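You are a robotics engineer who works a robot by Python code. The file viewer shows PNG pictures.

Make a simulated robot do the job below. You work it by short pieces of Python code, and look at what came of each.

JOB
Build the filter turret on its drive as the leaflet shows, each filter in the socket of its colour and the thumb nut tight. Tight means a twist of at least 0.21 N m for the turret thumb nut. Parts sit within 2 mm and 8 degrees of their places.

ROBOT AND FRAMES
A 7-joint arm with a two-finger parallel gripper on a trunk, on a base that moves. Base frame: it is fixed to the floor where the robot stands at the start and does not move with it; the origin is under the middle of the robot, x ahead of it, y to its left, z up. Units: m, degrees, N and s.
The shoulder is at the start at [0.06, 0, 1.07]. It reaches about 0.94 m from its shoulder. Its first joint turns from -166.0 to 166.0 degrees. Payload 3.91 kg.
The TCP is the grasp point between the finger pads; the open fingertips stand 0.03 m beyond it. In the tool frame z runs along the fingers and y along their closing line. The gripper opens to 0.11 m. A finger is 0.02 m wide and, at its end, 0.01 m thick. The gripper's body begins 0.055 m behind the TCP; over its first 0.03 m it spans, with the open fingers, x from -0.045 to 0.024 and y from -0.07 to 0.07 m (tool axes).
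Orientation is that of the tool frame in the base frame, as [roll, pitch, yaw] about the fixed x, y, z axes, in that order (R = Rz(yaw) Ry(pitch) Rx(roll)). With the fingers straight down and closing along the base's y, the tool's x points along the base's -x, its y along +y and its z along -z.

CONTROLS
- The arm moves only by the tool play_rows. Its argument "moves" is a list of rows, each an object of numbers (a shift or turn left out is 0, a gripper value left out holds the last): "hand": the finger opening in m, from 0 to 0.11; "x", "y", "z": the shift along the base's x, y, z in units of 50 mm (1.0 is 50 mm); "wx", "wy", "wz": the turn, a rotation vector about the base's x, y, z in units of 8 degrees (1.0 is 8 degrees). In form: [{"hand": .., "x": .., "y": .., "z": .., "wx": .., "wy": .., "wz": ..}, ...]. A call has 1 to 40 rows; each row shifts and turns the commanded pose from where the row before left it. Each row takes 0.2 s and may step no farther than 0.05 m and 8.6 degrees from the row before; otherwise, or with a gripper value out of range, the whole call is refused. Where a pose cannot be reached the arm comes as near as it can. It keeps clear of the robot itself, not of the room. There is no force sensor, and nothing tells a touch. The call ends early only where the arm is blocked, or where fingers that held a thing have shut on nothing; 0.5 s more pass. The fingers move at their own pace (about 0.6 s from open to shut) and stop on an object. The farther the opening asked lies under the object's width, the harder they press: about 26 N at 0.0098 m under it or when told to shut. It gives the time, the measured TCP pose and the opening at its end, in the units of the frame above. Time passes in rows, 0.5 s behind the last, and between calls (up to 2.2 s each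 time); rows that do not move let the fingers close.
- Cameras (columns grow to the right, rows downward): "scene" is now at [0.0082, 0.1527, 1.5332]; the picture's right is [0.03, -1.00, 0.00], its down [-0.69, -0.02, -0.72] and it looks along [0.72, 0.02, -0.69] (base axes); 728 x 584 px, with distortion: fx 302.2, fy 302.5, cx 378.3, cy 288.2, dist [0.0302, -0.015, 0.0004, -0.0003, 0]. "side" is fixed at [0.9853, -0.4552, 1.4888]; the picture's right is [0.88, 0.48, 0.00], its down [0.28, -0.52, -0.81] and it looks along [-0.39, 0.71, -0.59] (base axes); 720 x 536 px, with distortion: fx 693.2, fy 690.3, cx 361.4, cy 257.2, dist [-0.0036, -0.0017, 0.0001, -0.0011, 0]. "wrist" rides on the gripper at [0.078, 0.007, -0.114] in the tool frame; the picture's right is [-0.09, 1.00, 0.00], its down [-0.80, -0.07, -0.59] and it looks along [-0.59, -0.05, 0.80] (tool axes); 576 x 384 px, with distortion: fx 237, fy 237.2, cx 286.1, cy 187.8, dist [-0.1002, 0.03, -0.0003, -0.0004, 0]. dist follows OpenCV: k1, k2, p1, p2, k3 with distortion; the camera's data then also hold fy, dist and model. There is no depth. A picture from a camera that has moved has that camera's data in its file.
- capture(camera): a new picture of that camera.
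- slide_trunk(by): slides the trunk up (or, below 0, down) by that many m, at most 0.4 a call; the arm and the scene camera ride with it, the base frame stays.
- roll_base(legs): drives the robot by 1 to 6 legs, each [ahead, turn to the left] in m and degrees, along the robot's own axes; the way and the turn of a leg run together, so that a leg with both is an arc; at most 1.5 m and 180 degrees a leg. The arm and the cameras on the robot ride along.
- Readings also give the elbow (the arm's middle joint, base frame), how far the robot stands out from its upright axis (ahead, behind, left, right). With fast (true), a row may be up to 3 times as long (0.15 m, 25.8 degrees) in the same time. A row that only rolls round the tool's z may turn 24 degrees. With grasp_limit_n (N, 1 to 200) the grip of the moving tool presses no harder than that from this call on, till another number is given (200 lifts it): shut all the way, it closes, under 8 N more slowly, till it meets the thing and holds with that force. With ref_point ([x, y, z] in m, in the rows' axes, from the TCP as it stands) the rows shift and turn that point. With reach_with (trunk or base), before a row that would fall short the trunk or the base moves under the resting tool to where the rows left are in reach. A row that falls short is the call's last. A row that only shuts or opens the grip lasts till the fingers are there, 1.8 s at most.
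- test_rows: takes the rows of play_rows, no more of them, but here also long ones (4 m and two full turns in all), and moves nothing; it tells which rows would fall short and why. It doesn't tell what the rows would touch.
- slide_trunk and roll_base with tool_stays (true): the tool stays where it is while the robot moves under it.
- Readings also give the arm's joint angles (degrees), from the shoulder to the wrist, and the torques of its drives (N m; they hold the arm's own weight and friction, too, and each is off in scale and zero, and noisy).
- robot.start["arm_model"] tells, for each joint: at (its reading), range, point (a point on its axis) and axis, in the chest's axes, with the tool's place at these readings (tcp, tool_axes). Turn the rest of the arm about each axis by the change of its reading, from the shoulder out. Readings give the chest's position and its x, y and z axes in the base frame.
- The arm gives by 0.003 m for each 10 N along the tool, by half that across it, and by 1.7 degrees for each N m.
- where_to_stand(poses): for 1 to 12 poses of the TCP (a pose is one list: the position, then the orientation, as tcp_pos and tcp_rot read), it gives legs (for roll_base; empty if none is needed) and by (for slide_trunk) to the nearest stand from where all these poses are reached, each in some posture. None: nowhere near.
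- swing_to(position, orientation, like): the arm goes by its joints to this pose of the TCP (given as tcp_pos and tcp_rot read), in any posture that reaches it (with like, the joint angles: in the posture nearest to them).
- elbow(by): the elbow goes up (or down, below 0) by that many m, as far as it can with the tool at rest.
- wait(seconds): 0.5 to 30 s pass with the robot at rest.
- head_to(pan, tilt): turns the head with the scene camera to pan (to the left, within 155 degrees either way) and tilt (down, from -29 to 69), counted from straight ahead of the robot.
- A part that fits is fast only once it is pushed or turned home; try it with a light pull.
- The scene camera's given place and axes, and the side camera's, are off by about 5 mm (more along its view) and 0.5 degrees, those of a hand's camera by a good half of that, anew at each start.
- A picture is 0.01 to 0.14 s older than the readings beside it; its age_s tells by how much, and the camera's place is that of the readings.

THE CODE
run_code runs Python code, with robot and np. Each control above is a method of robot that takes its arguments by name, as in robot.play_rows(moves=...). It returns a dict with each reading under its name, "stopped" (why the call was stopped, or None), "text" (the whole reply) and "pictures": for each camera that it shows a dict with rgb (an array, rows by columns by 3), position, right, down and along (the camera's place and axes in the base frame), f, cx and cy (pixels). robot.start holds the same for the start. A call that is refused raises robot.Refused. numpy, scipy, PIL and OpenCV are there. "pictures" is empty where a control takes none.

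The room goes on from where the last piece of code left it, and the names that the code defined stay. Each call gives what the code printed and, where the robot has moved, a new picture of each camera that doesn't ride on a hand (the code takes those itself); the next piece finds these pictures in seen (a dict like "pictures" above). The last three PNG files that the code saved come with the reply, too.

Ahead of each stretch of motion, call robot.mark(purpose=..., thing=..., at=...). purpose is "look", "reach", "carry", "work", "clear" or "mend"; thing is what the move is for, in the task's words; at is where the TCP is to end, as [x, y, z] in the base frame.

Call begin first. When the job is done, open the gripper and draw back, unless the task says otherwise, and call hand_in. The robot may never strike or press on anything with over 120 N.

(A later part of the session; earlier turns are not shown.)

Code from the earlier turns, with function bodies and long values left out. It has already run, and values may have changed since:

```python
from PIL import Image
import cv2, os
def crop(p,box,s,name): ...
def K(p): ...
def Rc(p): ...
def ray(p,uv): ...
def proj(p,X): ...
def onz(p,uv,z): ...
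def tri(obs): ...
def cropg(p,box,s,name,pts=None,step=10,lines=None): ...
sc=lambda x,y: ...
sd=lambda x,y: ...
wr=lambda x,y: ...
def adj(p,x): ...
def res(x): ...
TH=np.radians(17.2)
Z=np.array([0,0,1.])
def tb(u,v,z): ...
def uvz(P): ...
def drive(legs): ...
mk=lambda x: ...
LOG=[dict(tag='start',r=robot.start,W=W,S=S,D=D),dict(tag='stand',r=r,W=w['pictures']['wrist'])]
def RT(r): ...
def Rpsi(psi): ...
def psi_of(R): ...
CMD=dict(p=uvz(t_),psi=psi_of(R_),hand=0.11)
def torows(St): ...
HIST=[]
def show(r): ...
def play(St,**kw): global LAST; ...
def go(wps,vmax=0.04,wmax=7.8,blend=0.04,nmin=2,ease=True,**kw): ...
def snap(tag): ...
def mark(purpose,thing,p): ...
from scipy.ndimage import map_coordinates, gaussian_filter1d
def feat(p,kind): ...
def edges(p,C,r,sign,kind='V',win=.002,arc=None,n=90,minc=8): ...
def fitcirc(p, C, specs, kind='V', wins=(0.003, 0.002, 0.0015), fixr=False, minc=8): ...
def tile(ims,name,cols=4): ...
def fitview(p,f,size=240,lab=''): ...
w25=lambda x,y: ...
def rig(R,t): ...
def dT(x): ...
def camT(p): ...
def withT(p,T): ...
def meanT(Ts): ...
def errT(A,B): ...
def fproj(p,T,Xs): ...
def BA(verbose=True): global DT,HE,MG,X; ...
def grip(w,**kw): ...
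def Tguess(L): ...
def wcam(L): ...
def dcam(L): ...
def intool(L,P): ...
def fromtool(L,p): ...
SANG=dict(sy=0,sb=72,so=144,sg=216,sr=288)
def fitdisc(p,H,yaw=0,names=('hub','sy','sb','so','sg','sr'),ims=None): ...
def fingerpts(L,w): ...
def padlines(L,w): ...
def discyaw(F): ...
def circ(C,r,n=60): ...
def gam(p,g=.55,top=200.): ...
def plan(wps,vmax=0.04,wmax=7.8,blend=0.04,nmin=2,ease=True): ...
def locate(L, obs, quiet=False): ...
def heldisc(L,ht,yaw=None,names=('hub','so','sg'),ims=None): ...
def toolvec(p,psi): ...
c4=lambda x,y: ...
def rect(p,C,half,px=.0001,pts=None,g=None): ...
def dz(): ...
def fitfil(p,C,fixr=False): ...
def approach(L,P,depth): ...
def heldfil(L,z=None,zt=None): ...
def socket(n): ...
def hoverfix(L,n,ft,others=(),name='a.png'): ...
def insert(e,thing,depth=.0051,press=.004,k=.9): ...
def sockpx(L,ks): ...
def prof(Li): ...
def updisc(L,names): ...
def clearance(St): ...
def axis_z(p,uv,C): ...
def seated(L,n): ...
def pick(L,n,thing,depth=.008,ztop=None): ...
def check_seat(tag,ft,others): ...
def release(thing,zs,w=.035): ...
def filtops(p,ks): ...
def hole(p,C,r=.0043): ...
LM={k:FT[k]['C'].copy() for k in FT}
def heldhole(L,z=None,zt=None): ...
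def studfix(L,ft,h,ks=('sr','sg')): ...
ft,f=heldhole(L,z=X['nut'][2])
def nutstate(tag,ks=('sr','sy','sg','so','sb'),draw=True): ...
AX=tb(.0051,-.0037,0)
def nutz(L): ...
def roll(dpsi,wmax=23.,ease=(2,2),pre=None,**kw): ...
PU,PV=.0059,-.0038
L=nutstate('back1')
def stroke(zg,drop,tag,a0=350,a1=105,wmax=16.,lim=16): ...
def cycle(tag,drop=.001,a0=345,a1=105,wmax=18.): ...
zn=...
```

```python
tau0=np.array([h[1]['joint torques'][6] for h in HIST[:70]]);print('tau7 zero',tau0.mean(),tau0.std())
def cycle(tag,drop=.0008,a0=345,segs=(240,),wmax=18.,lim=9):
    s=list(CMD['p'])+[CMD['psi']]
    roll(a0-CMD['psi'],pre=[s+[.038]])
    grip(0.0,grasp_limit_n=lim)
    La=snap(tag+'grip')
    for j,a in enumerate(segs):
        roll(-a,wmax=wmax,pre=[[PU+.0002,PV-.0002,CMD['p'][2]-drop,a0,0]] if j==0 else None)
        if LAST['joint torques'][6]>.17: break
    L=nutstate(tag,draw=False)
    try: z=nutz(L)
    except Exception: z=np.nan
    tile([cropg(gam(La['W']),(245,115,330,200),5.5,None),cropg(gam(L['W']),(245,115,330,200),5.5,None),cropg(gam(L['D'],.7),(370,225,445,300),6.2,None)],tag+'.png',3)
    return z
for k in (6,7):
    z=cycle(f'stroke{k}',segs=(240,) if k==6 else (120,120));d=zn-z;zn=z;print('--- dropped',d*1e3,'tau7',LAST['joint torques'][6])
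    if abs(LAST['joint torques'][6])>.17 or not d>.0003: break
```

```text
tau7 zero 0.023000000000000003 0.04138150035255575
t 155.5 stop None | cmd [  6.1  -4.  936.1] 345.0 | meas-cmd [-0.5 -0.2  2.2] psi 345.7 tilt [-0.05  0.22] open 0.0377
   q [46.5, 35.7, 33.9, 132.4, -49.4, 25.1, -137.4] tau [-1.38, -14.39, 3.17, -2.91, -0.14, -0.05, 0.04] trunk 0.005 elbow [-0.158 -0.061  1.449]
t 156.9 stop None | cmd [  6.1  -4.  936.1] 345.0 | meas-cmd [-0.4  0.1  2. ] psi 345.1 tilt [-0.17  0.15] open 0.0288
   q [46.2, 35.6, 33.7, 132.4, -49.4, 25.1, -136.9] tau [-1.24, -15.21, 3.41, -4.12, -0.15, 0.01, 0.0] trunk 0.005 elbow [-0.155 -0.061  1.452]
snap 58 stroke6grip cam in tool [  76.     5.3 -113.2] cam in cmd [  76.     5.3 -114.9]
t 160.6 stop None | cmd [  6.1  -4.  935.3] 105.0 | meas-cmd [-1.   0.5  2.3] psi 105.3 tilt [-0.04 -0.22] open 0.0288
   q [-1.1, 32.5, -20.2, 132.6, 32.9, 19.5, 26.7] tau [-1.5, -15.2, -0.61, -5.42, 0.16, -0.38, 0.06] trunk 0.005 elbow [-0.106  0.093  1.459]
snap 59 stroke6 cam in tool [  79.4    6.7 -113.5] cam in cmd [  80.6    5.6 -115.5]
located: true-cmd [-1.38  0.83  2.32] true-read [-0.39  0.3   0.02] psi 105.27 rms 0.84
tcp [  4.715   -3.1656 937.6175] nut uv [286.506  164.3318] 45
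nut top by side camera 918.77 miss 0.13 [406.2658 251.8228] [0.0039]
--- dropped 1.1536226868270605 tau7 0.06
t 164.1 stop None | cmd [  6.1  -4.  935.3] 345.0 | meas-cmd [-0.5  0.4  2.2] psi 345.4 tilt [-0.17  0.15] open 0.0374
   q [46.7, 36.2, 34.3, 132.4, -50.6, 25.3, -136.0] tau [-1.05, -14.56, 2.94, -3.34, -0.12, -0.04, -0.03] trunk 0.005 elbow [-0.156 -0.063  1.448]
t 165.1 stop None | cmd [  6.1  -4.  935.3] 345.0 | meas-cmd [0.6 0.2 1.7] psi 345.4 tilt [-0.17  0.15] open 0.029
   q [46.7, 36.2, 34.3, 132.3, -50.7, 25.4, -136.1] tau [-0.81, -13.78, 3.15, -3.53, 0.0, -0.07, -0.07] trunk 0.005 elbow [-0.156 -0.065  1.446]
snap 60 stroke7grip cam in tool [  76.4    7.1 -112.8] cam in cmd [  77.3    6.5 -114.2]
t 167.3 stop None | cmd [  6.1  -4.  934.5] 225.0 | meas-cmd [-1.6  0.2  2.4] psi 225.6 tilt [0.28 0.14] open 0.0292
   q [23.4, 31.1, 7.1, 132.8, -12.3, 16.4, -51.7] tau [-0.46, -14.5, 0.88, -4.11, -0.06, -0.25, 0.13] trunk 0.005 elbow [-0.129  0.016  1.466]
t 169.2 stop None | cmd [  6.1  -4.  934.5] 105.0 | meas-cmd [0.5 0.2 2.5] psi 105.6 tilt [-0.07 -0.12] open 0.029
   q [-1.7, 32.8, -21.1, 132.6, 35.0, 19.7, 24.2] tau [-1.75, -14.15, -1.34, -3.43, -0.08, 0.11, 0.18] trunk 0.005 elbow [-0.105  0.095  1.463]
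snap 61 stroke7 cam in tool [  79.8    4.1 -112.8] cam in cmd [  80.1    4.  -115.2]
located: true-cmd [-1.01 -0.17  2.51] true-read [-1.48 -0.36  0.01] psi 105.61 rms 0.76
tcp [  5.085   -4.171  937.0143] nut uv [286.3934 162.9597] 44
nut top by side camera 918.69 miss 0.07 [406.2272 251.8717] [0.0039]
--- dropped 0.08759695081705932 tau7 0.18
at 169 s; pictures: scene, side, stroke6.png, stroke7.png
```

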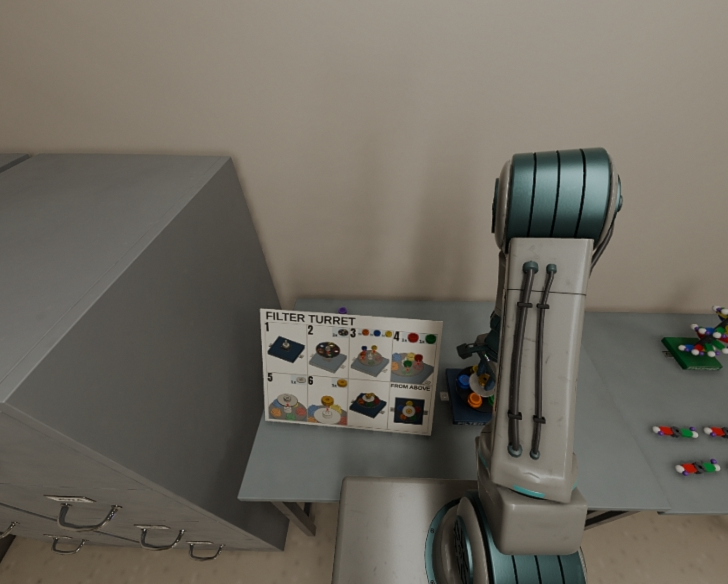

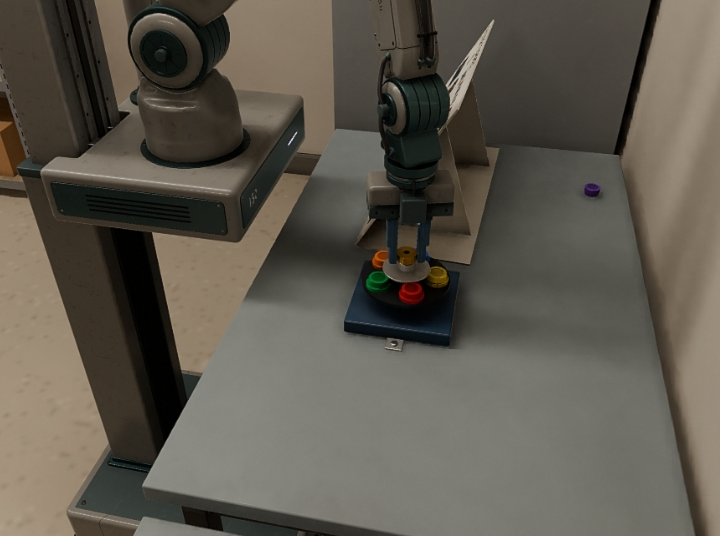

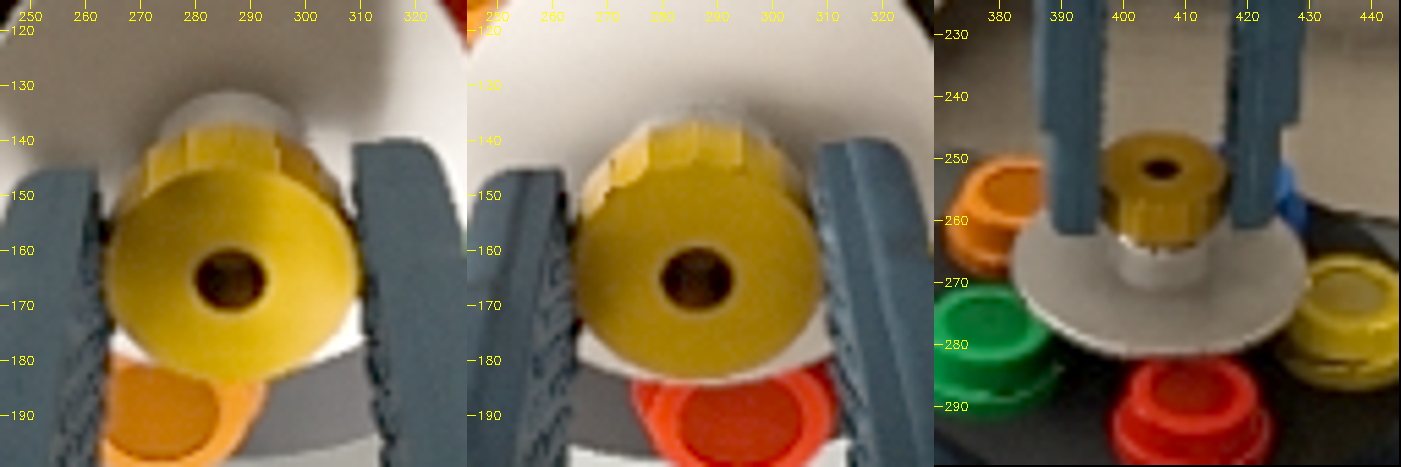

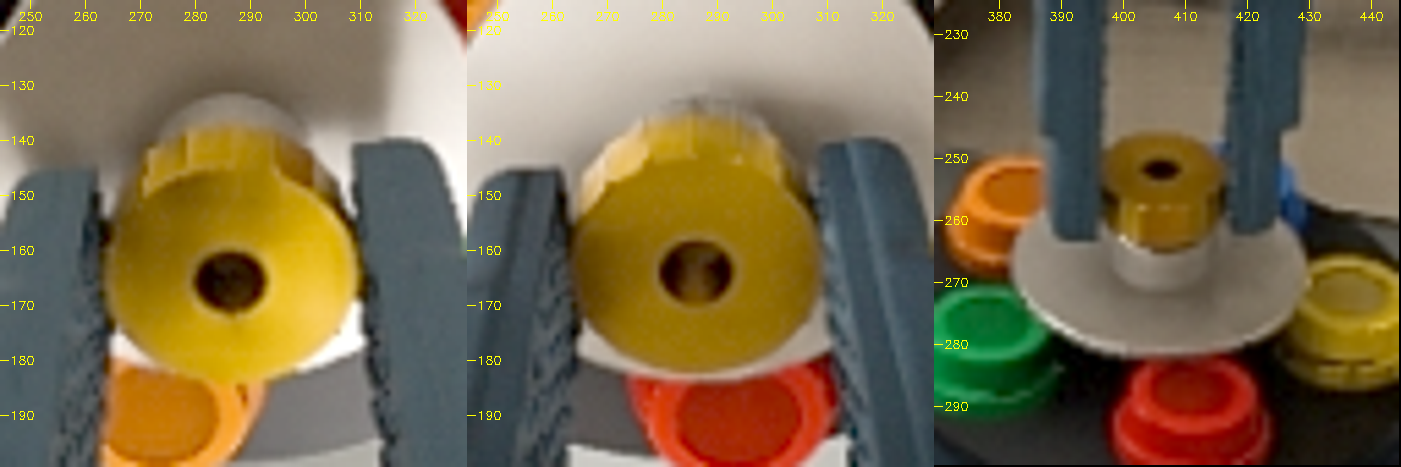

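```python
s=list(CMD['p'])+[CMD['psi']]
roll(240-CMD['psi'],pre=[s+[.038]])
tz=[LAST['joint torques'][6]]
grip(0.0,grasp_limit_n=25);tz.append(LAST['joint torques'][6])
ims=[cropg(gam(snap('tgrip')['W']),(255,125,320,190),5.5,None)]
for a in (15,15,15,15,15):
    roll(-a,wmax=6,ease=(1,2))
    ims.append(cropg(gam(snap('t')['W']),(255,125,320,190),5.5,None))
    if LAST['joint torques'][6]>.33: break
tile(ims,'a.png',3)
```

```text
t 171.5 stop None | cmd [  6.1  -4.  934.5] 240.0 | meas-cmd [-0.1  0.6  3.1] psi 240.5 tilt [0.14 0.04] open 0.0377
   q [25.1, 31.2, 9.3, 132.6, -16.4, 17.1, -62.4] tau [-1.34, -13.98, 0.64, -3.27, 0.01, 0.01, 0.09] trunk 0.005 elbow [-0.13   0.013  1.466]
t 172.1 stop None | cmd [  6.1  -4.  934.5] 240.0 | meas-cmd [0.1 1.1 1.5] psi 240.7 tilt [ 0.09 -0.05] open 0.0291
   q [25.1, 31.2, 9.4, 132.6, -16.5, 17.2, -62.6] tau [-1.11, -15.1, 0.96, -4.39, -0.17, -0.3, 0.07] trunk 0.005 elbow [-0.131  0.011  1.466]
snap 62 tgrip cam in tool [  78.4    8.8 -113.8] cam in cmd [  77.5    8.5 -115.3]
t 173.1 stop None | cmd [  6.1  -4.  934.5] 225.0 | meas-cmd [-0.1  0.8  1.4] psi 226.0 tilt [0.21 0.07] open 0.0284
   q [22.5, 31.0, 6.3, 132.7, -11.0, 16.6, -53.1] tau [-0.63, -14.32, 0.13, -2.2, 0.23, 0.46, 0.35] trunk 0.005 elbow [-0.131  0.022  1.466]
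snap 63 t cam in tool [  78.3    8.7 -114.3] cam in cmd [  78.3    8.1 -115.4]
at 173 s; pictures: scene, side, a.png
```

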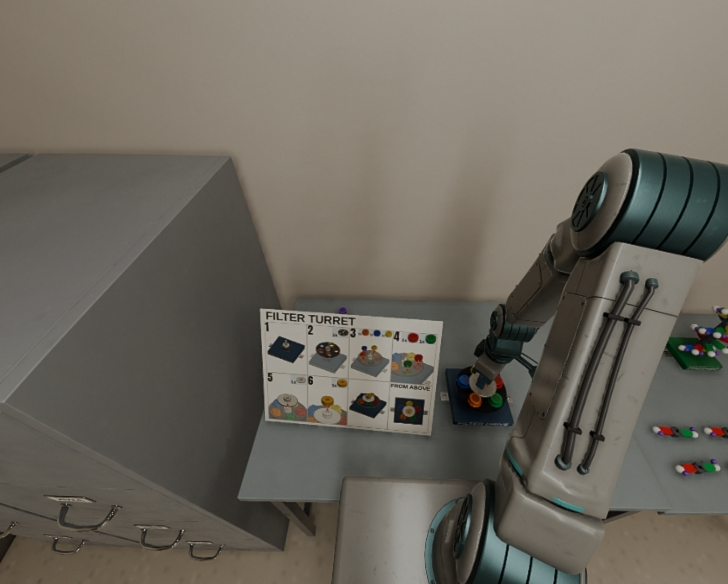

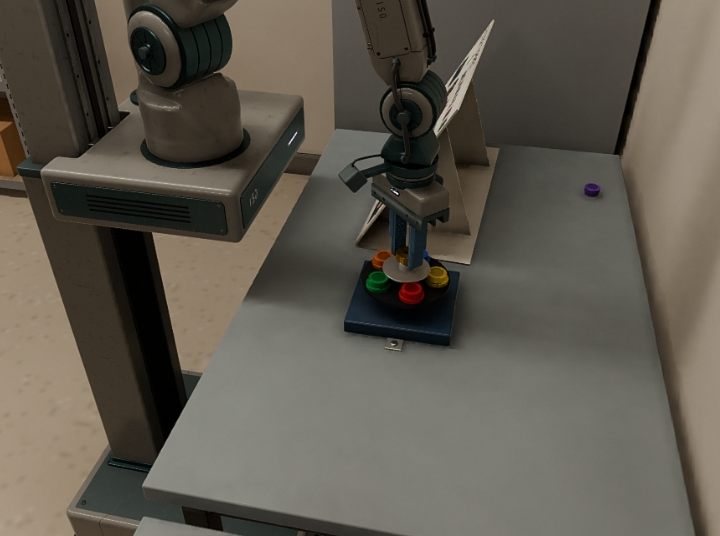

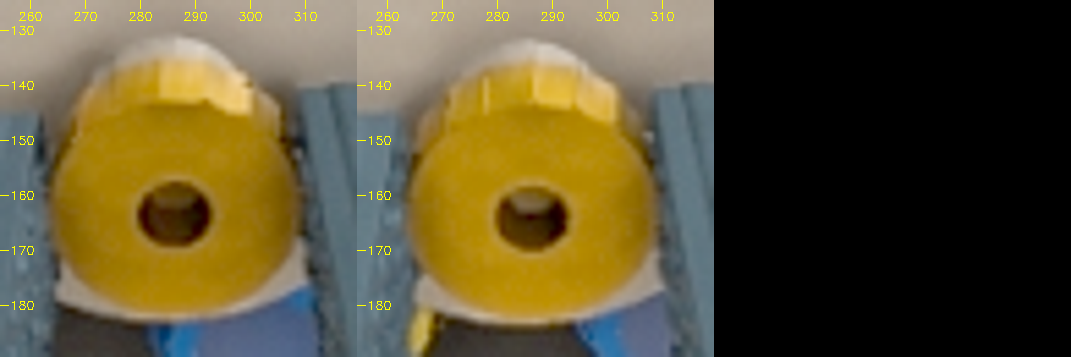

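```python
ts=[]
for i in range(3):
    r=robot.wait(seconds=0.5);ts.append(r['joint torques']);print(r['joint torques'],round(psi_of(RT(r)[0]),2),r['opening'])
ts=np.array(ts);t5=np.mean([h[1]['joint torques'][4] for h in HIST[:70]]);print('tau7',ts[:,6].mean()-.023,'tau5',ts[:,4].mean()-t5)
```

```text
[-0.44, -13.17, 0.94, -2.33, 0.14, 0.78, 0.13] 226.0 0.0284
[-1.41, -13.45, 0.1, -1.85, -0.02, 0.38, 0.28] 225.8 0.0284
[-1.07, -13.57, 0.53, -2.16, -0.09, 1.04, 0.13] 225.8 0.0284
tau7 0.15700000000000003 tau5 0.12271428571428572
at 175 s; pictures: scene, side
```

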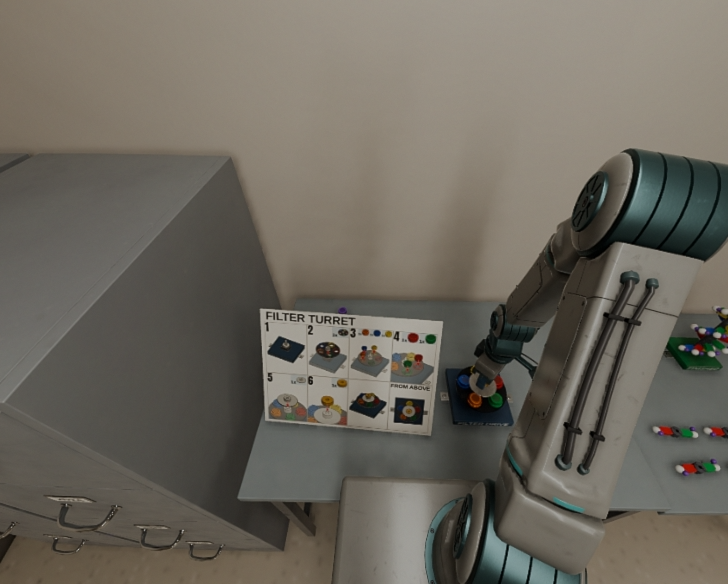

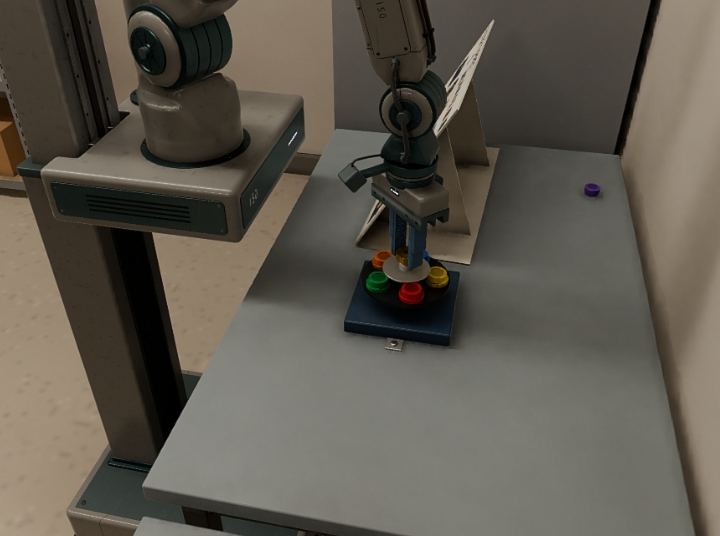

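```python
def readtau(n=3):
    ts=[LAST['joint torques']];ps=[psi_of(RT(LAST)[0])]
    for i in range(n):
        r=robot.wait(seconds=0.5);ts.append(r['joint torques']);ps.append(psi_of(RT(r)[0]))
    ts=np.array(ts);print('   tau7',ts[:,6],'mean',round(ts[:,6].mean()-.023,3),'tau5',round(ts[:,4].mean()-t5,3),'tau6',ts[:,5],'lag',np.round(np.array(ps)-CMD['psi'],2),r['opening']);return ts[:,6].mean()-.023
ims=[cropg(gam(snap('t')['W']),(255,125,320,190),7,None)]
for a in (15,15):
    roll(-a,wmax=5,ease=(1,2));m=readtau(2)
    ims.append(cropg(gam(snap('t')['W']),(255,125,320,190),7,None))
    if m>.31: break
tile(ims,'a.png',3)
```

```text
snap 64 t cam in tool [  78.9   10.  -114.2] cam in cmd [  79.     9.5 -115.3]
t 175.7 stop None | cmd [  6.1  -4.  934.5] 210.0 | meas-cmd [0.3 0.9 1.1] psi 211.2 tilt [ 0.1  -0.17] open 0.0291
   q [19.2, 31.0, 2.8, 132.6, -5.5, 16.4, -43.2] tau [-1.16, -13.19, 0.64, -2.93, 0.2, 0.39, 0.25] trunk 0.005 elbow [-0.125  0.031  1.468]
   tau7 [0.25 0.16 0.08] mean 0.14 tau5 0.256 tau6 [0.39 0.27 0.2 ] lag [1.2 1.1 0.9] 0.0289
snap 65 t cam in tool [  79.5    8.7 -114.3] cam in cmd [  79.     8.1 -115.4]
t 177.7 stop None | cmd [  6.1  -4.  934.5] 195.0 | meas-cmd [0.2 0.2 1. ] psi 195.5 tilt [ 0.05 -0.19] open 0.0288
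   q [16.2, 31.0, -0.6, 132.6, 0.4, 16.3, -33.2] tau [-1.39, -13.82, 0.36, -3.77, 0.02, 0.29, 0.1] trunk 0.005 elbow [-0.123  0.039  1.468]
   tau7 [0.1  0.04 0.11] mean 0.06 tau5 0.099 tau6 [ 0.29  0.03 -0.22] lag [0.5 0.4 0.4] 0.0287
snap 66 t cam in tool [  79.9    8.  -114.3] cam in cmd [  79.8    7.8 -115.3]
at 179 s; pictures: scene, side, a.png
```

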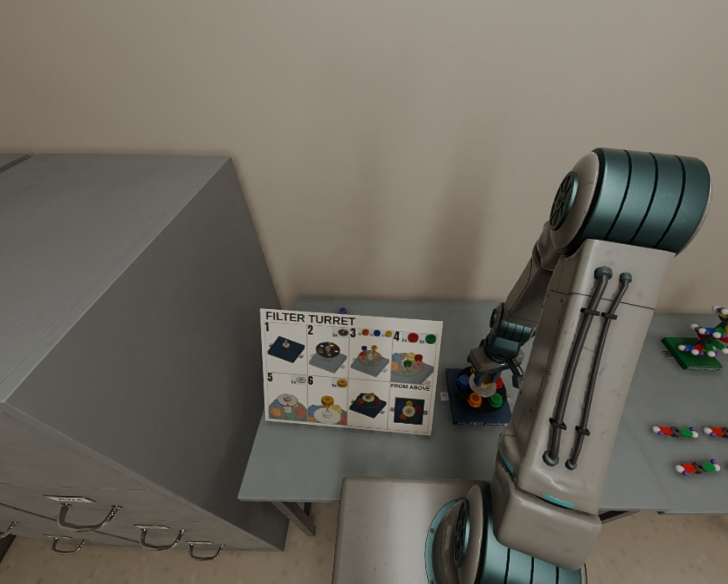

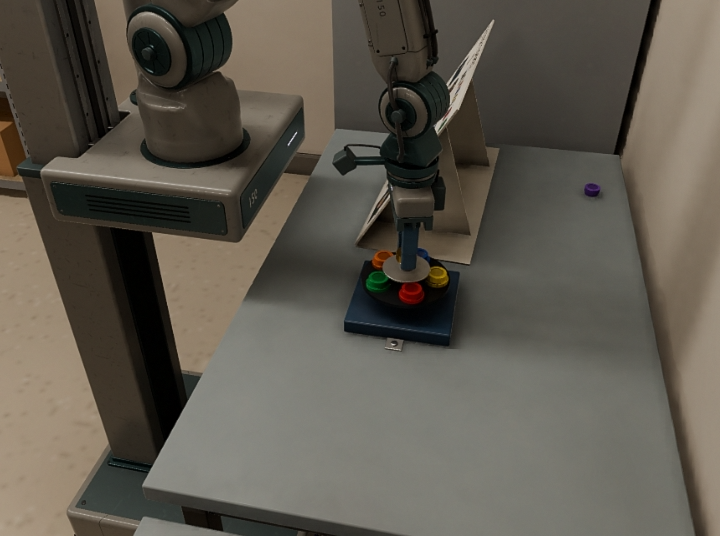

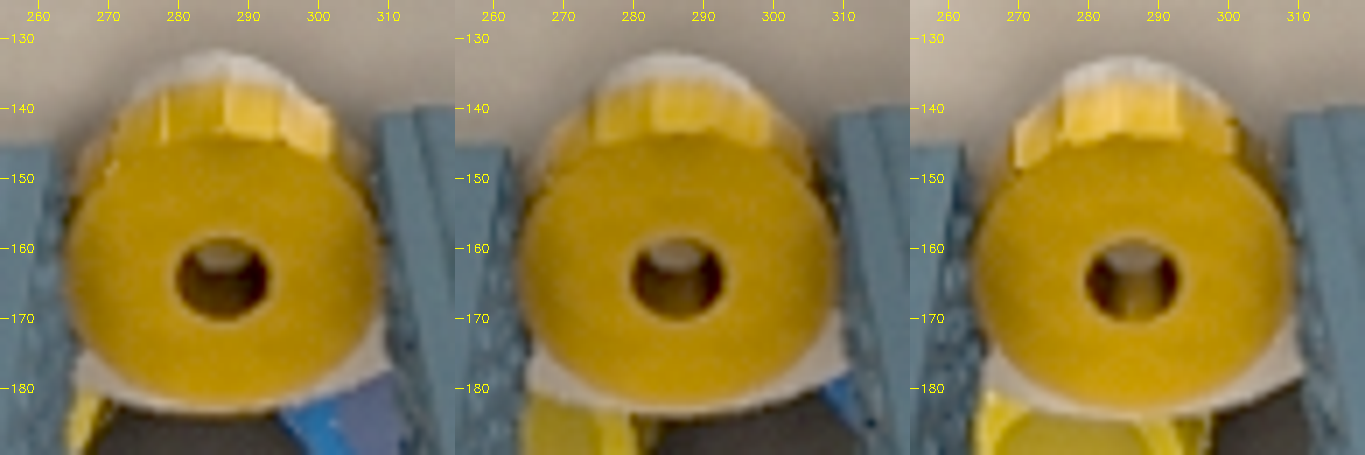

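```python
def band(Li):
    p=wcam(Li);C=hole(p,AX+Z*.9186)['C']
    ang=np.arange(-60,60,.25);psi=psi_of(Tguess(Li));hs=np.linspace(.0015,.008,30)
    a=np.radians(psi+ang)+TH
    P=np.array([C+.0146*np.c_[np.cos(a),np.sin(a),0*a]-h*Z for h in hs])
    m=fproj(p,camT(p),P.reshape(-1,3)).reshape(len(hs),len(ang),2).astype(np.float32)
    im=cv2.remap(p['rgb'],m[...,0],m[...,1],cv2.INTER_CUBIC);y=np.log(im.astype(float).sum(2).mean(0));g_=abs(gaussian_filter1d(y,4,order=1))*np.exp(-(ang/45)**2)
    res={N:(g_*np.exp(1j*N*np.radians(ang))).sum()/g_.sum() for N in (14,16,18,20)}
    return im,res,psi
ims=[]
for i in (53,55,57,59,60,61,62,63,64,65,66):
    im,res,psi=band(LOG[i]);ims.append(cv2.resize(gam(dict(rgb=im)),None,fx=2.5,fy=2))
    print(i,LOG[i]['tag'],round(psi,1),{N:(round(abs(v),2),round(np.degrees(np.angle(v))/N,1),round((psi+np.degrees(np.angle(v))/N)%(360/N),1)) for N,v in res.items() if N in(16,18)})
tile(ims,'a.png',1)
```

```text
53 stroke3 105.3 {16: (np.float64(0.5), np.float64(-7.3), np.float64(8.0)), 18: (np.float64(0.45), np.float64(-6.3), np.float64(19.0))}
55 stroke4 104.9 {16: (np.float64(0.42), np.float64(-7.5), np.float64(7.4)), 18: (np.float64(0.49), np.float64(-6.2), np.float64(18.7))}
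57 stroke5 105.0 {16: (np.float64(0.43), np.float64(-7.4), np.float64(7.7)), 18: (np.float64(0.44), np.float64(-6.1), np.float64(18.9))}
59 stroke6 105.3 {16: (np.float64(0.38), np.float64(-5.2), np.float64(10.0)), 18: (np.float64(0.41), np.float64(-4.1), np.float64(1.2))}
60 stroke7grip 345.4 {16: (np.float64(0.32), np.float64(-6.9), np.float64(1.0)), 18: (np.float64(0.32), np.float64(-4.8), np.float64(0.6))}
61 stroke7 105.6 {16: (np.float64(0.35), np.float64(-4.7), np.float64(10.9)), 18: (np.float64(0.29), np.float64(-4.2), np.float64(1.4))}
62 tgrip 240.7 {16: (np.float64(0.33), np.float64(1.7), np.float64(17.3)), 18: (np.float64(0.29), np.float64(1.3), np.float64(1.9))}
63 t 226.0 {16: (np.float64(0.39), np.float64(-6.2), np.float64(17.3)), 18: (np.float64(0.53), np.float64(-5.2), np.float64(0.8))}
64 t 225.9 {16: (np.float64(0.43), np.float64(-5.9), np.float64(17.5)), 18: (np.float64(0.55), np.float64(-5.4), np.float64(0.5))}
65 t 211.1 {16: (np.float64(0.38), np.float64(3.7), np.float64(12.2)), 18: (np.float64(0.33), np.float64(3.0), np.float64(14.0))}
66 t 195.4 {16: (np.float64(0.39), np.float64(-0.9), np.float64(14.5)), 18: (np.float64(0.43), np.float64(-1.0), np.float64(14.4))}
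at 179 s; pictures: a.png
```

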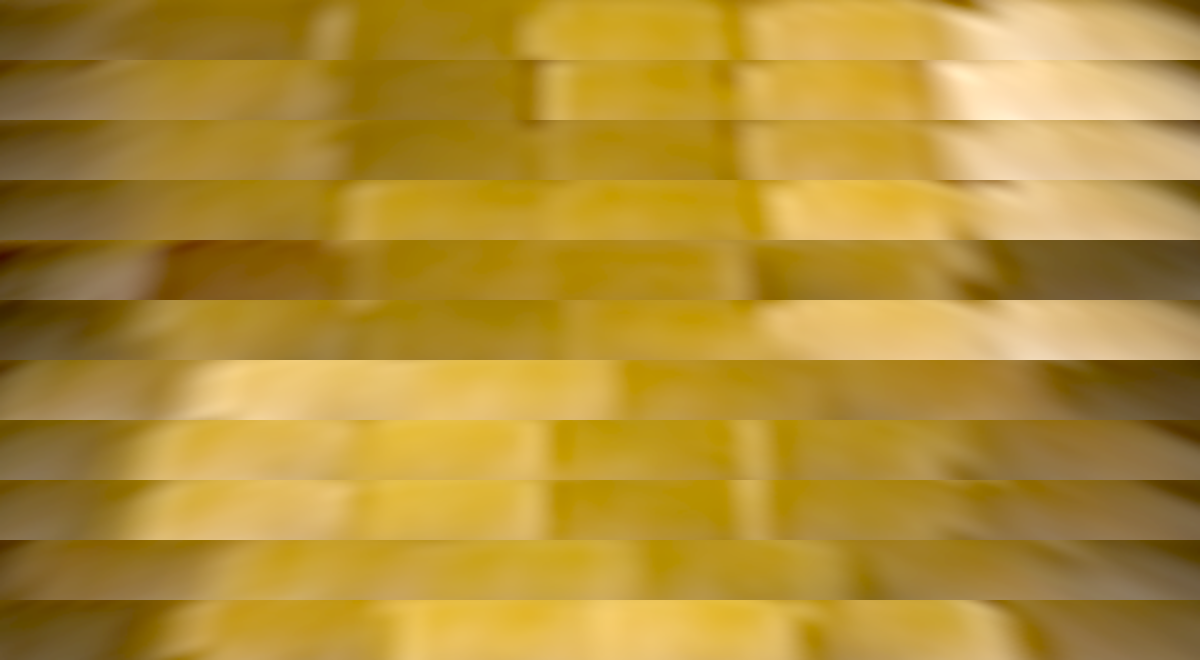

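```python
roll(-17.5,wmax=5,ease=(1,2),grasp_limit_n=200);m=readtau(2)
L=snap('tfinal');im,res,psi=band(L);v=res[18];print(round(psi,1),abs(v),np.degrees(np.angle(v))/18,(psi+np.degrees(np.angle(v))/18)%20)
cropg(gam(L['W']),(205,60,365,220),5,'a.png')
```

```text
t 179.7 stop None | cmd [  6.1  -4.  934.5] 177.5 | meas-cmd [0.2 0.1 1.1] psi 178.7 tilt [ 0.1 -0.1] open 0.0293
   q [13.2, 31.1, -4.1, 132.6, 6.9, 16.5, -22.4] tau [-1.16, -14.47, -0.3, -3.05, 0.2, 0.04, 0.27] trunk 0.005 elbow [-0.119  0.048  1.466]
   tau7 [0.27 0.01 0.35] mean 0.187 tau5 0.179 tau6 [0.04 0.26 0.16] lag [1.2 0.8 0.8] 0.0293
snap 67 tfinal cam in tool [  79.5    7.1 -113.9] cam in cmd [  79.7    5.7 -114.8]
178.5 0.4044431557565798 -4.971406326007355 13.547291184256721
at 181 s; pictures: scene, side, a.png
```

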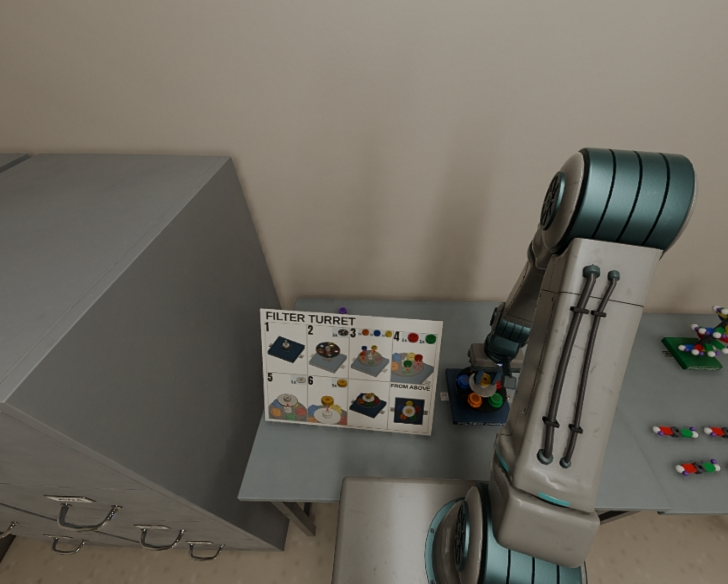

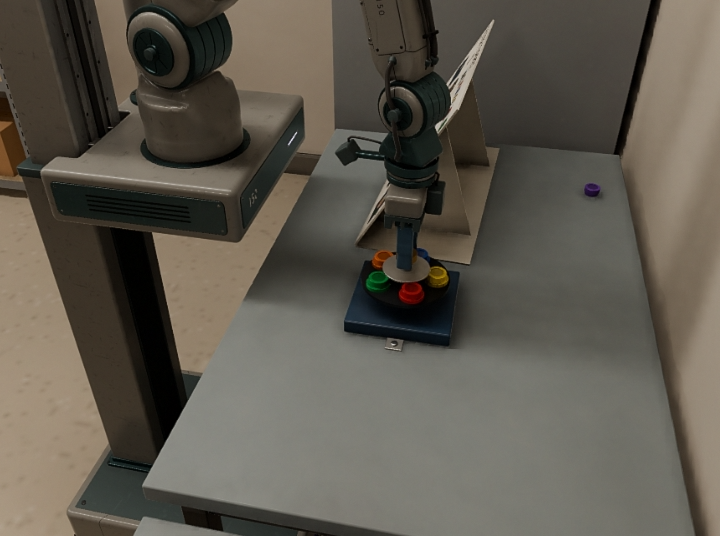

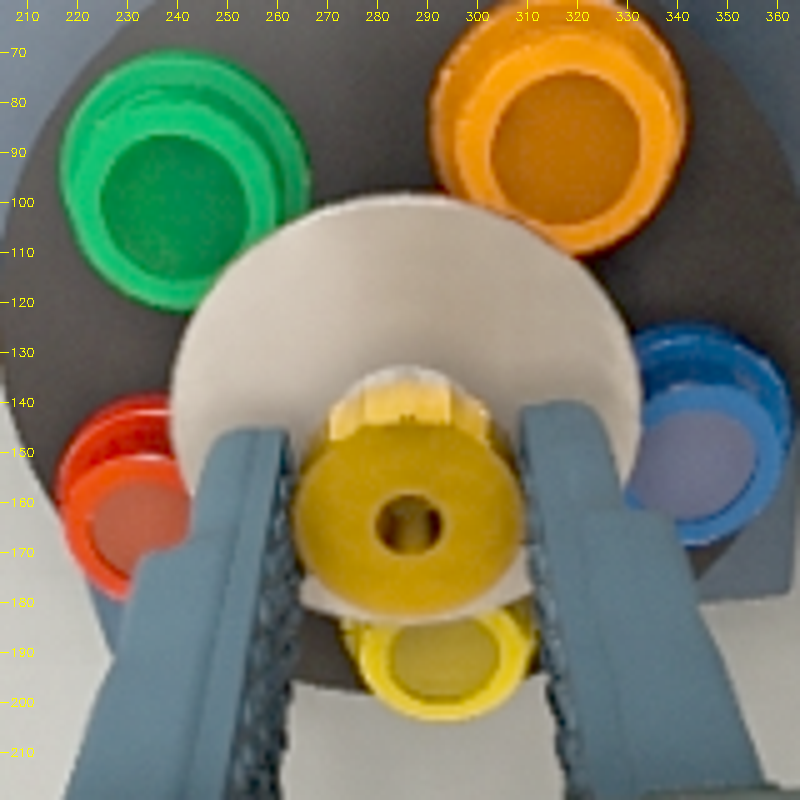

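```python
pu,pv,z=CMD['p'];ps=CMD['psi'];z1=uvz(LAST['tcp_pos'])[2]
go([(pu,pv,z+.0028,ps,0)],vmax=.002,ease=False)
print('rose by',(uvz(LAST['tcp_pos'])[2]-z1)*1e3)
Lp=snap('nutpull')
for Li in (LOG[-2],Lp): print([np.round(fitcirc(wcam(Li),LM[k],[(.0097,1)],kind='C',minc=3,fixr=True,wins=(.0025,.0015))['uv'],2) for k in ('so','sg')],hole(wcam(Li),AX+Z*.9186)['uv'])
end=(0.02,-0.06,1.04)
mark('clear','thumb nut',end)
grip(0.045)
go([(pu,pv,0.98,ps,0.045,.025),(*end,180,0.08)],vmax=.035,blend=.025)
L=snap('final')
cropg(gam(L['W'],.8,230.),(200,0,480,200),4.5,'a.png')
cropg(gam(L['D'],.7),(340,210,470,320),9,'b.png')
Ft={}
for k in SANG:
    fw=fitcirc(wcam(L),LM[k],[(.0097,1)],kind='C',minc=3,fixr=True,wins=(.003,.002));Ft[k]=fw;print(k,np.round(uvz(fw['C'])*1e3,1),np.round((uvz(fw['C'])-uvz(LM[k]))*1e3,1),fw['n'])
print('disc',discyaw(Ft))
C=AX+Z*.9186;print('nut',uvz(tri([(wcam(L),hole(wcam(L),C)['uv']),(dcam(L),hole(dcam(L),C)['uv'])])[0])*1e3)
d=np.abs(L['D']['rgb'].astype(int)-LOG[1]['D']['rgb'].astype(int)).max(2);Image.fromarray(np.clip(d*4,0,255).astype(np.uint8)).resize((1080,804)).save('c.png')
```

```text
t 181.3 stop None | cmd [  6.1  -4.  937.3] 177.5 | meas-cmd [ 0.2 -0.  -1.7] psi 178.2 tilt [-0.  -0.1] open 0.0293
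   q [13.2, 31.0, -4.1, 132.6, 7.0, 16.5, -22.3] tau [-1.53, -17.97, -0.22, -4.7, 0.01, 0.13, 0.18] trunk 0.005 elbow [-0.119  0.048  1.47 ]
rose by 0.0
snap 68 nutpull cam in tool [  79.8    6.6 -113.8] cam in cmd [  79.6    5.8 -112.1]
[array([317.76,  89.75]), array([239.41, 101.51])] [286.3676 164.6743]
[array([317.74,  89.75]), array([239.42, 101.56])] [286.3663 164.6697]
t 182.0 stop None | cmd [  6.1  -4.  937.3] 177.5 | meas-cmd [0.2 1.1 1.7] psi 177.8 tilt [-0.  -0.1] open 0.0452
   q [13.0, 30.6, -4.3, 132.6, 7.1, 17.0, -21.9] tau [-1.5, -14.02, -0.25, -3.51, -0.06, 0.15, 0.08] trunk 0.005 elbow [-0.118  0.048  1.466]
t 183.7 stop None | cmd [  20.  -60. 1040.] 180.0 | meas-cmd [-1.  -0.1  3.1] psi 180.5 tilt [0.2 0. ] open 0.0799
   q [18.2, 18.8, -6.8, 125.2, 3.9, 36.0, -28.8] tau [-1.74, -12.63, -0.33, -5.72, -0.15, -0.04, 0.05] trunk 0.005 elbow [-0.197  0.05   1.509]
snap 69 final cam in tool [  80.9    8.5 -112.4] cam in cmd [  82.4    7.7 -115.2]
sy [ 49.3  -3.1 889.7] [ 0.  -0.3  0. ] 68
sb [ 17.9  37.6 889.5] [ 0.2 -0.2  0. ] 76
so [-30.4  21.1 889.5] [ 0.6 -0.3  0. ] 82
sg [-29.6 -30.6 889.5] [-0.  -0.6  0. ] 75
sr [ 19.8 -45.7 889.5] [ 0.5 -0.3  0. ] 72
disc (np.float64(1.154189857016389), np.float64(0.9955266308435774), array([ 5.4348, -4.1353]))
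nut [  5.1956  -3.9264 918.9114]
at 184 s; pictures: scene, side, a.png, b.png, c.png
```

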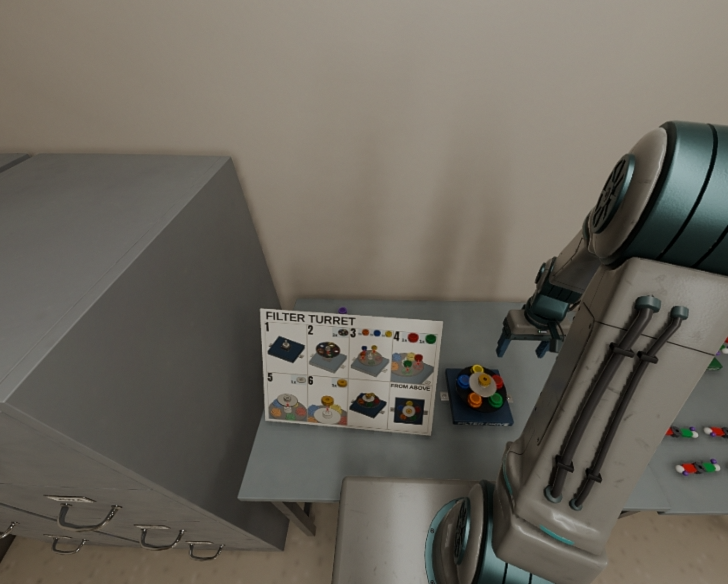

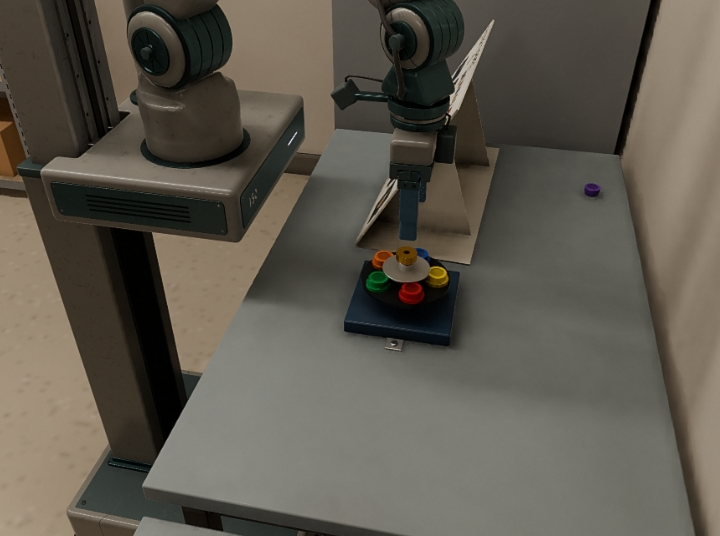

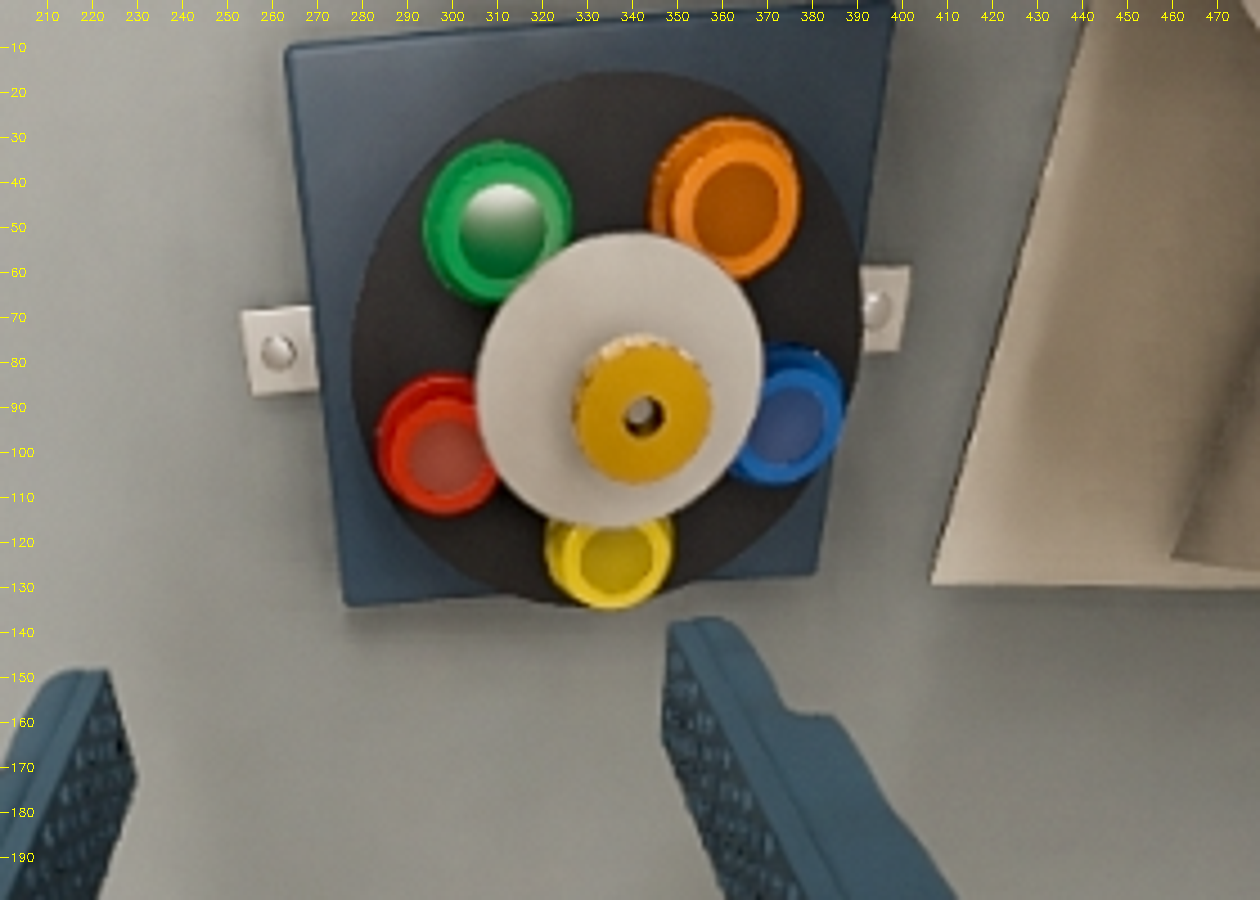

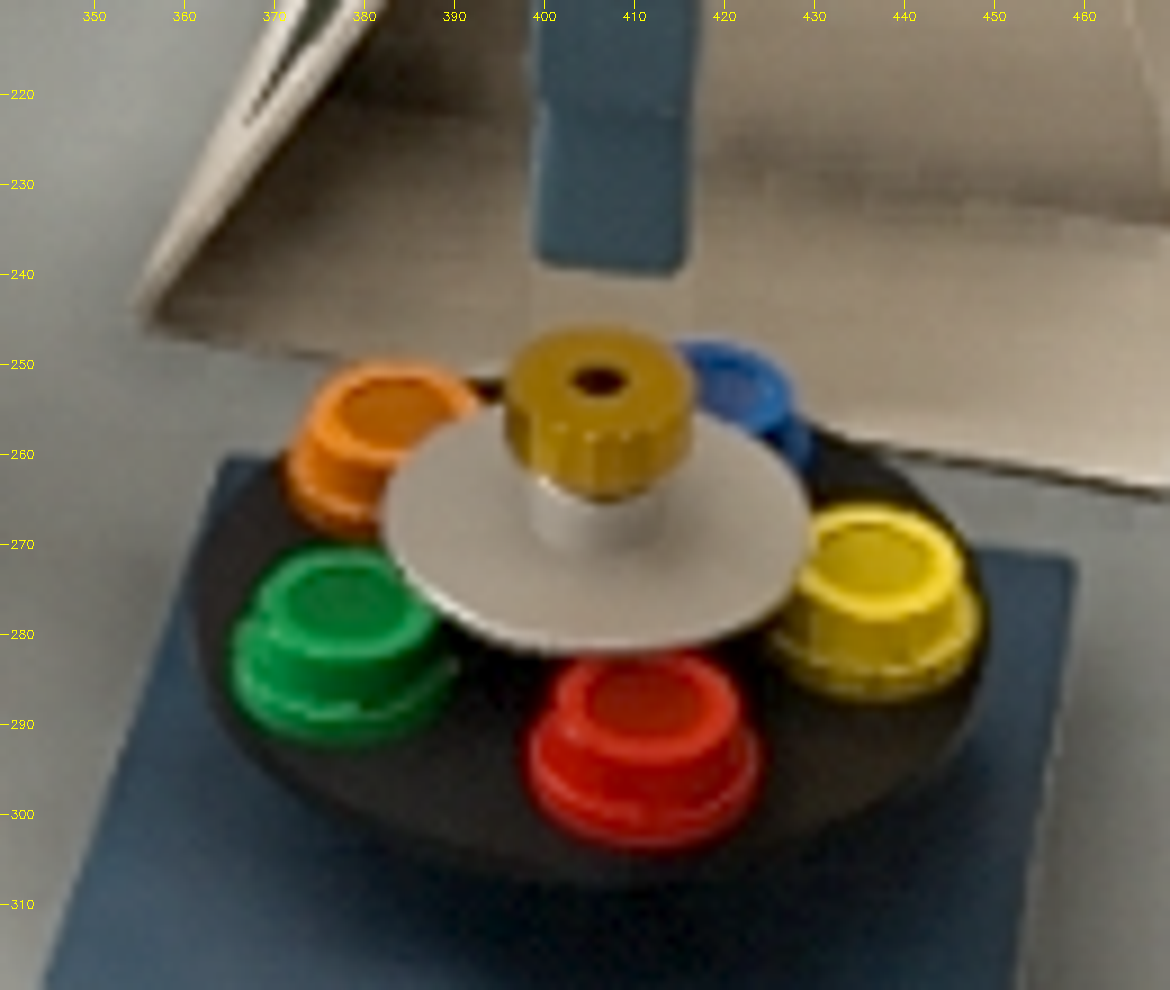

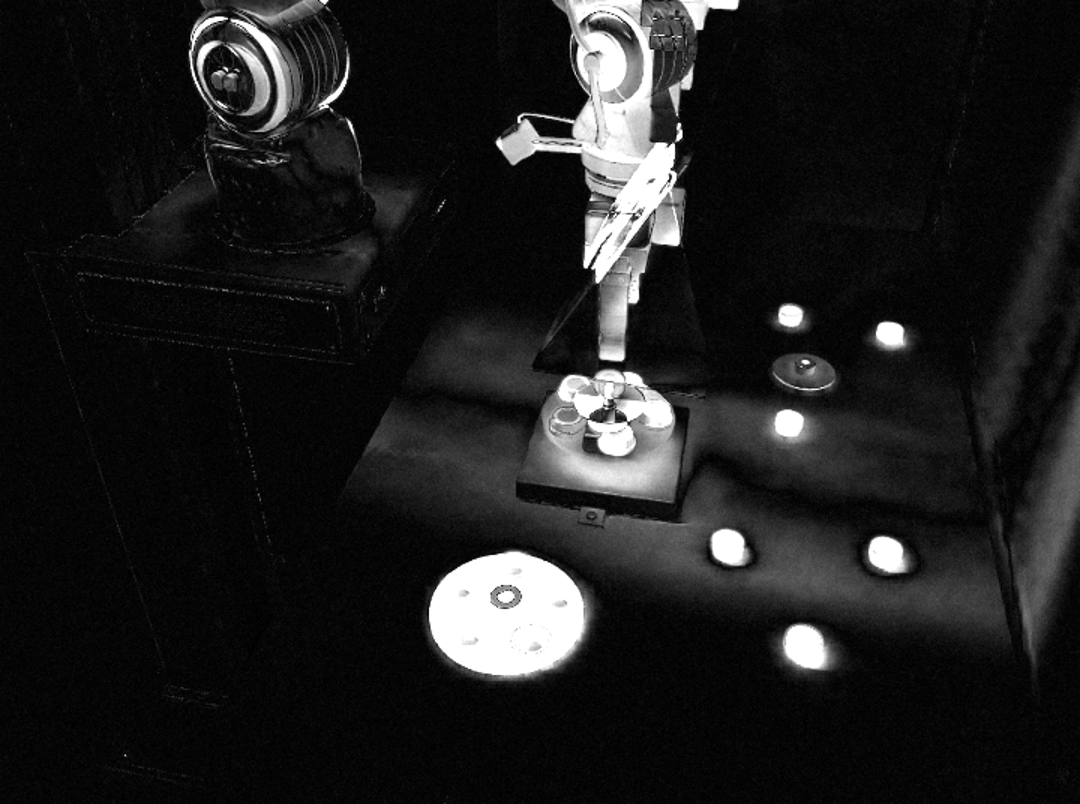

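Request:
hand_in()

```text
Handed in.
```

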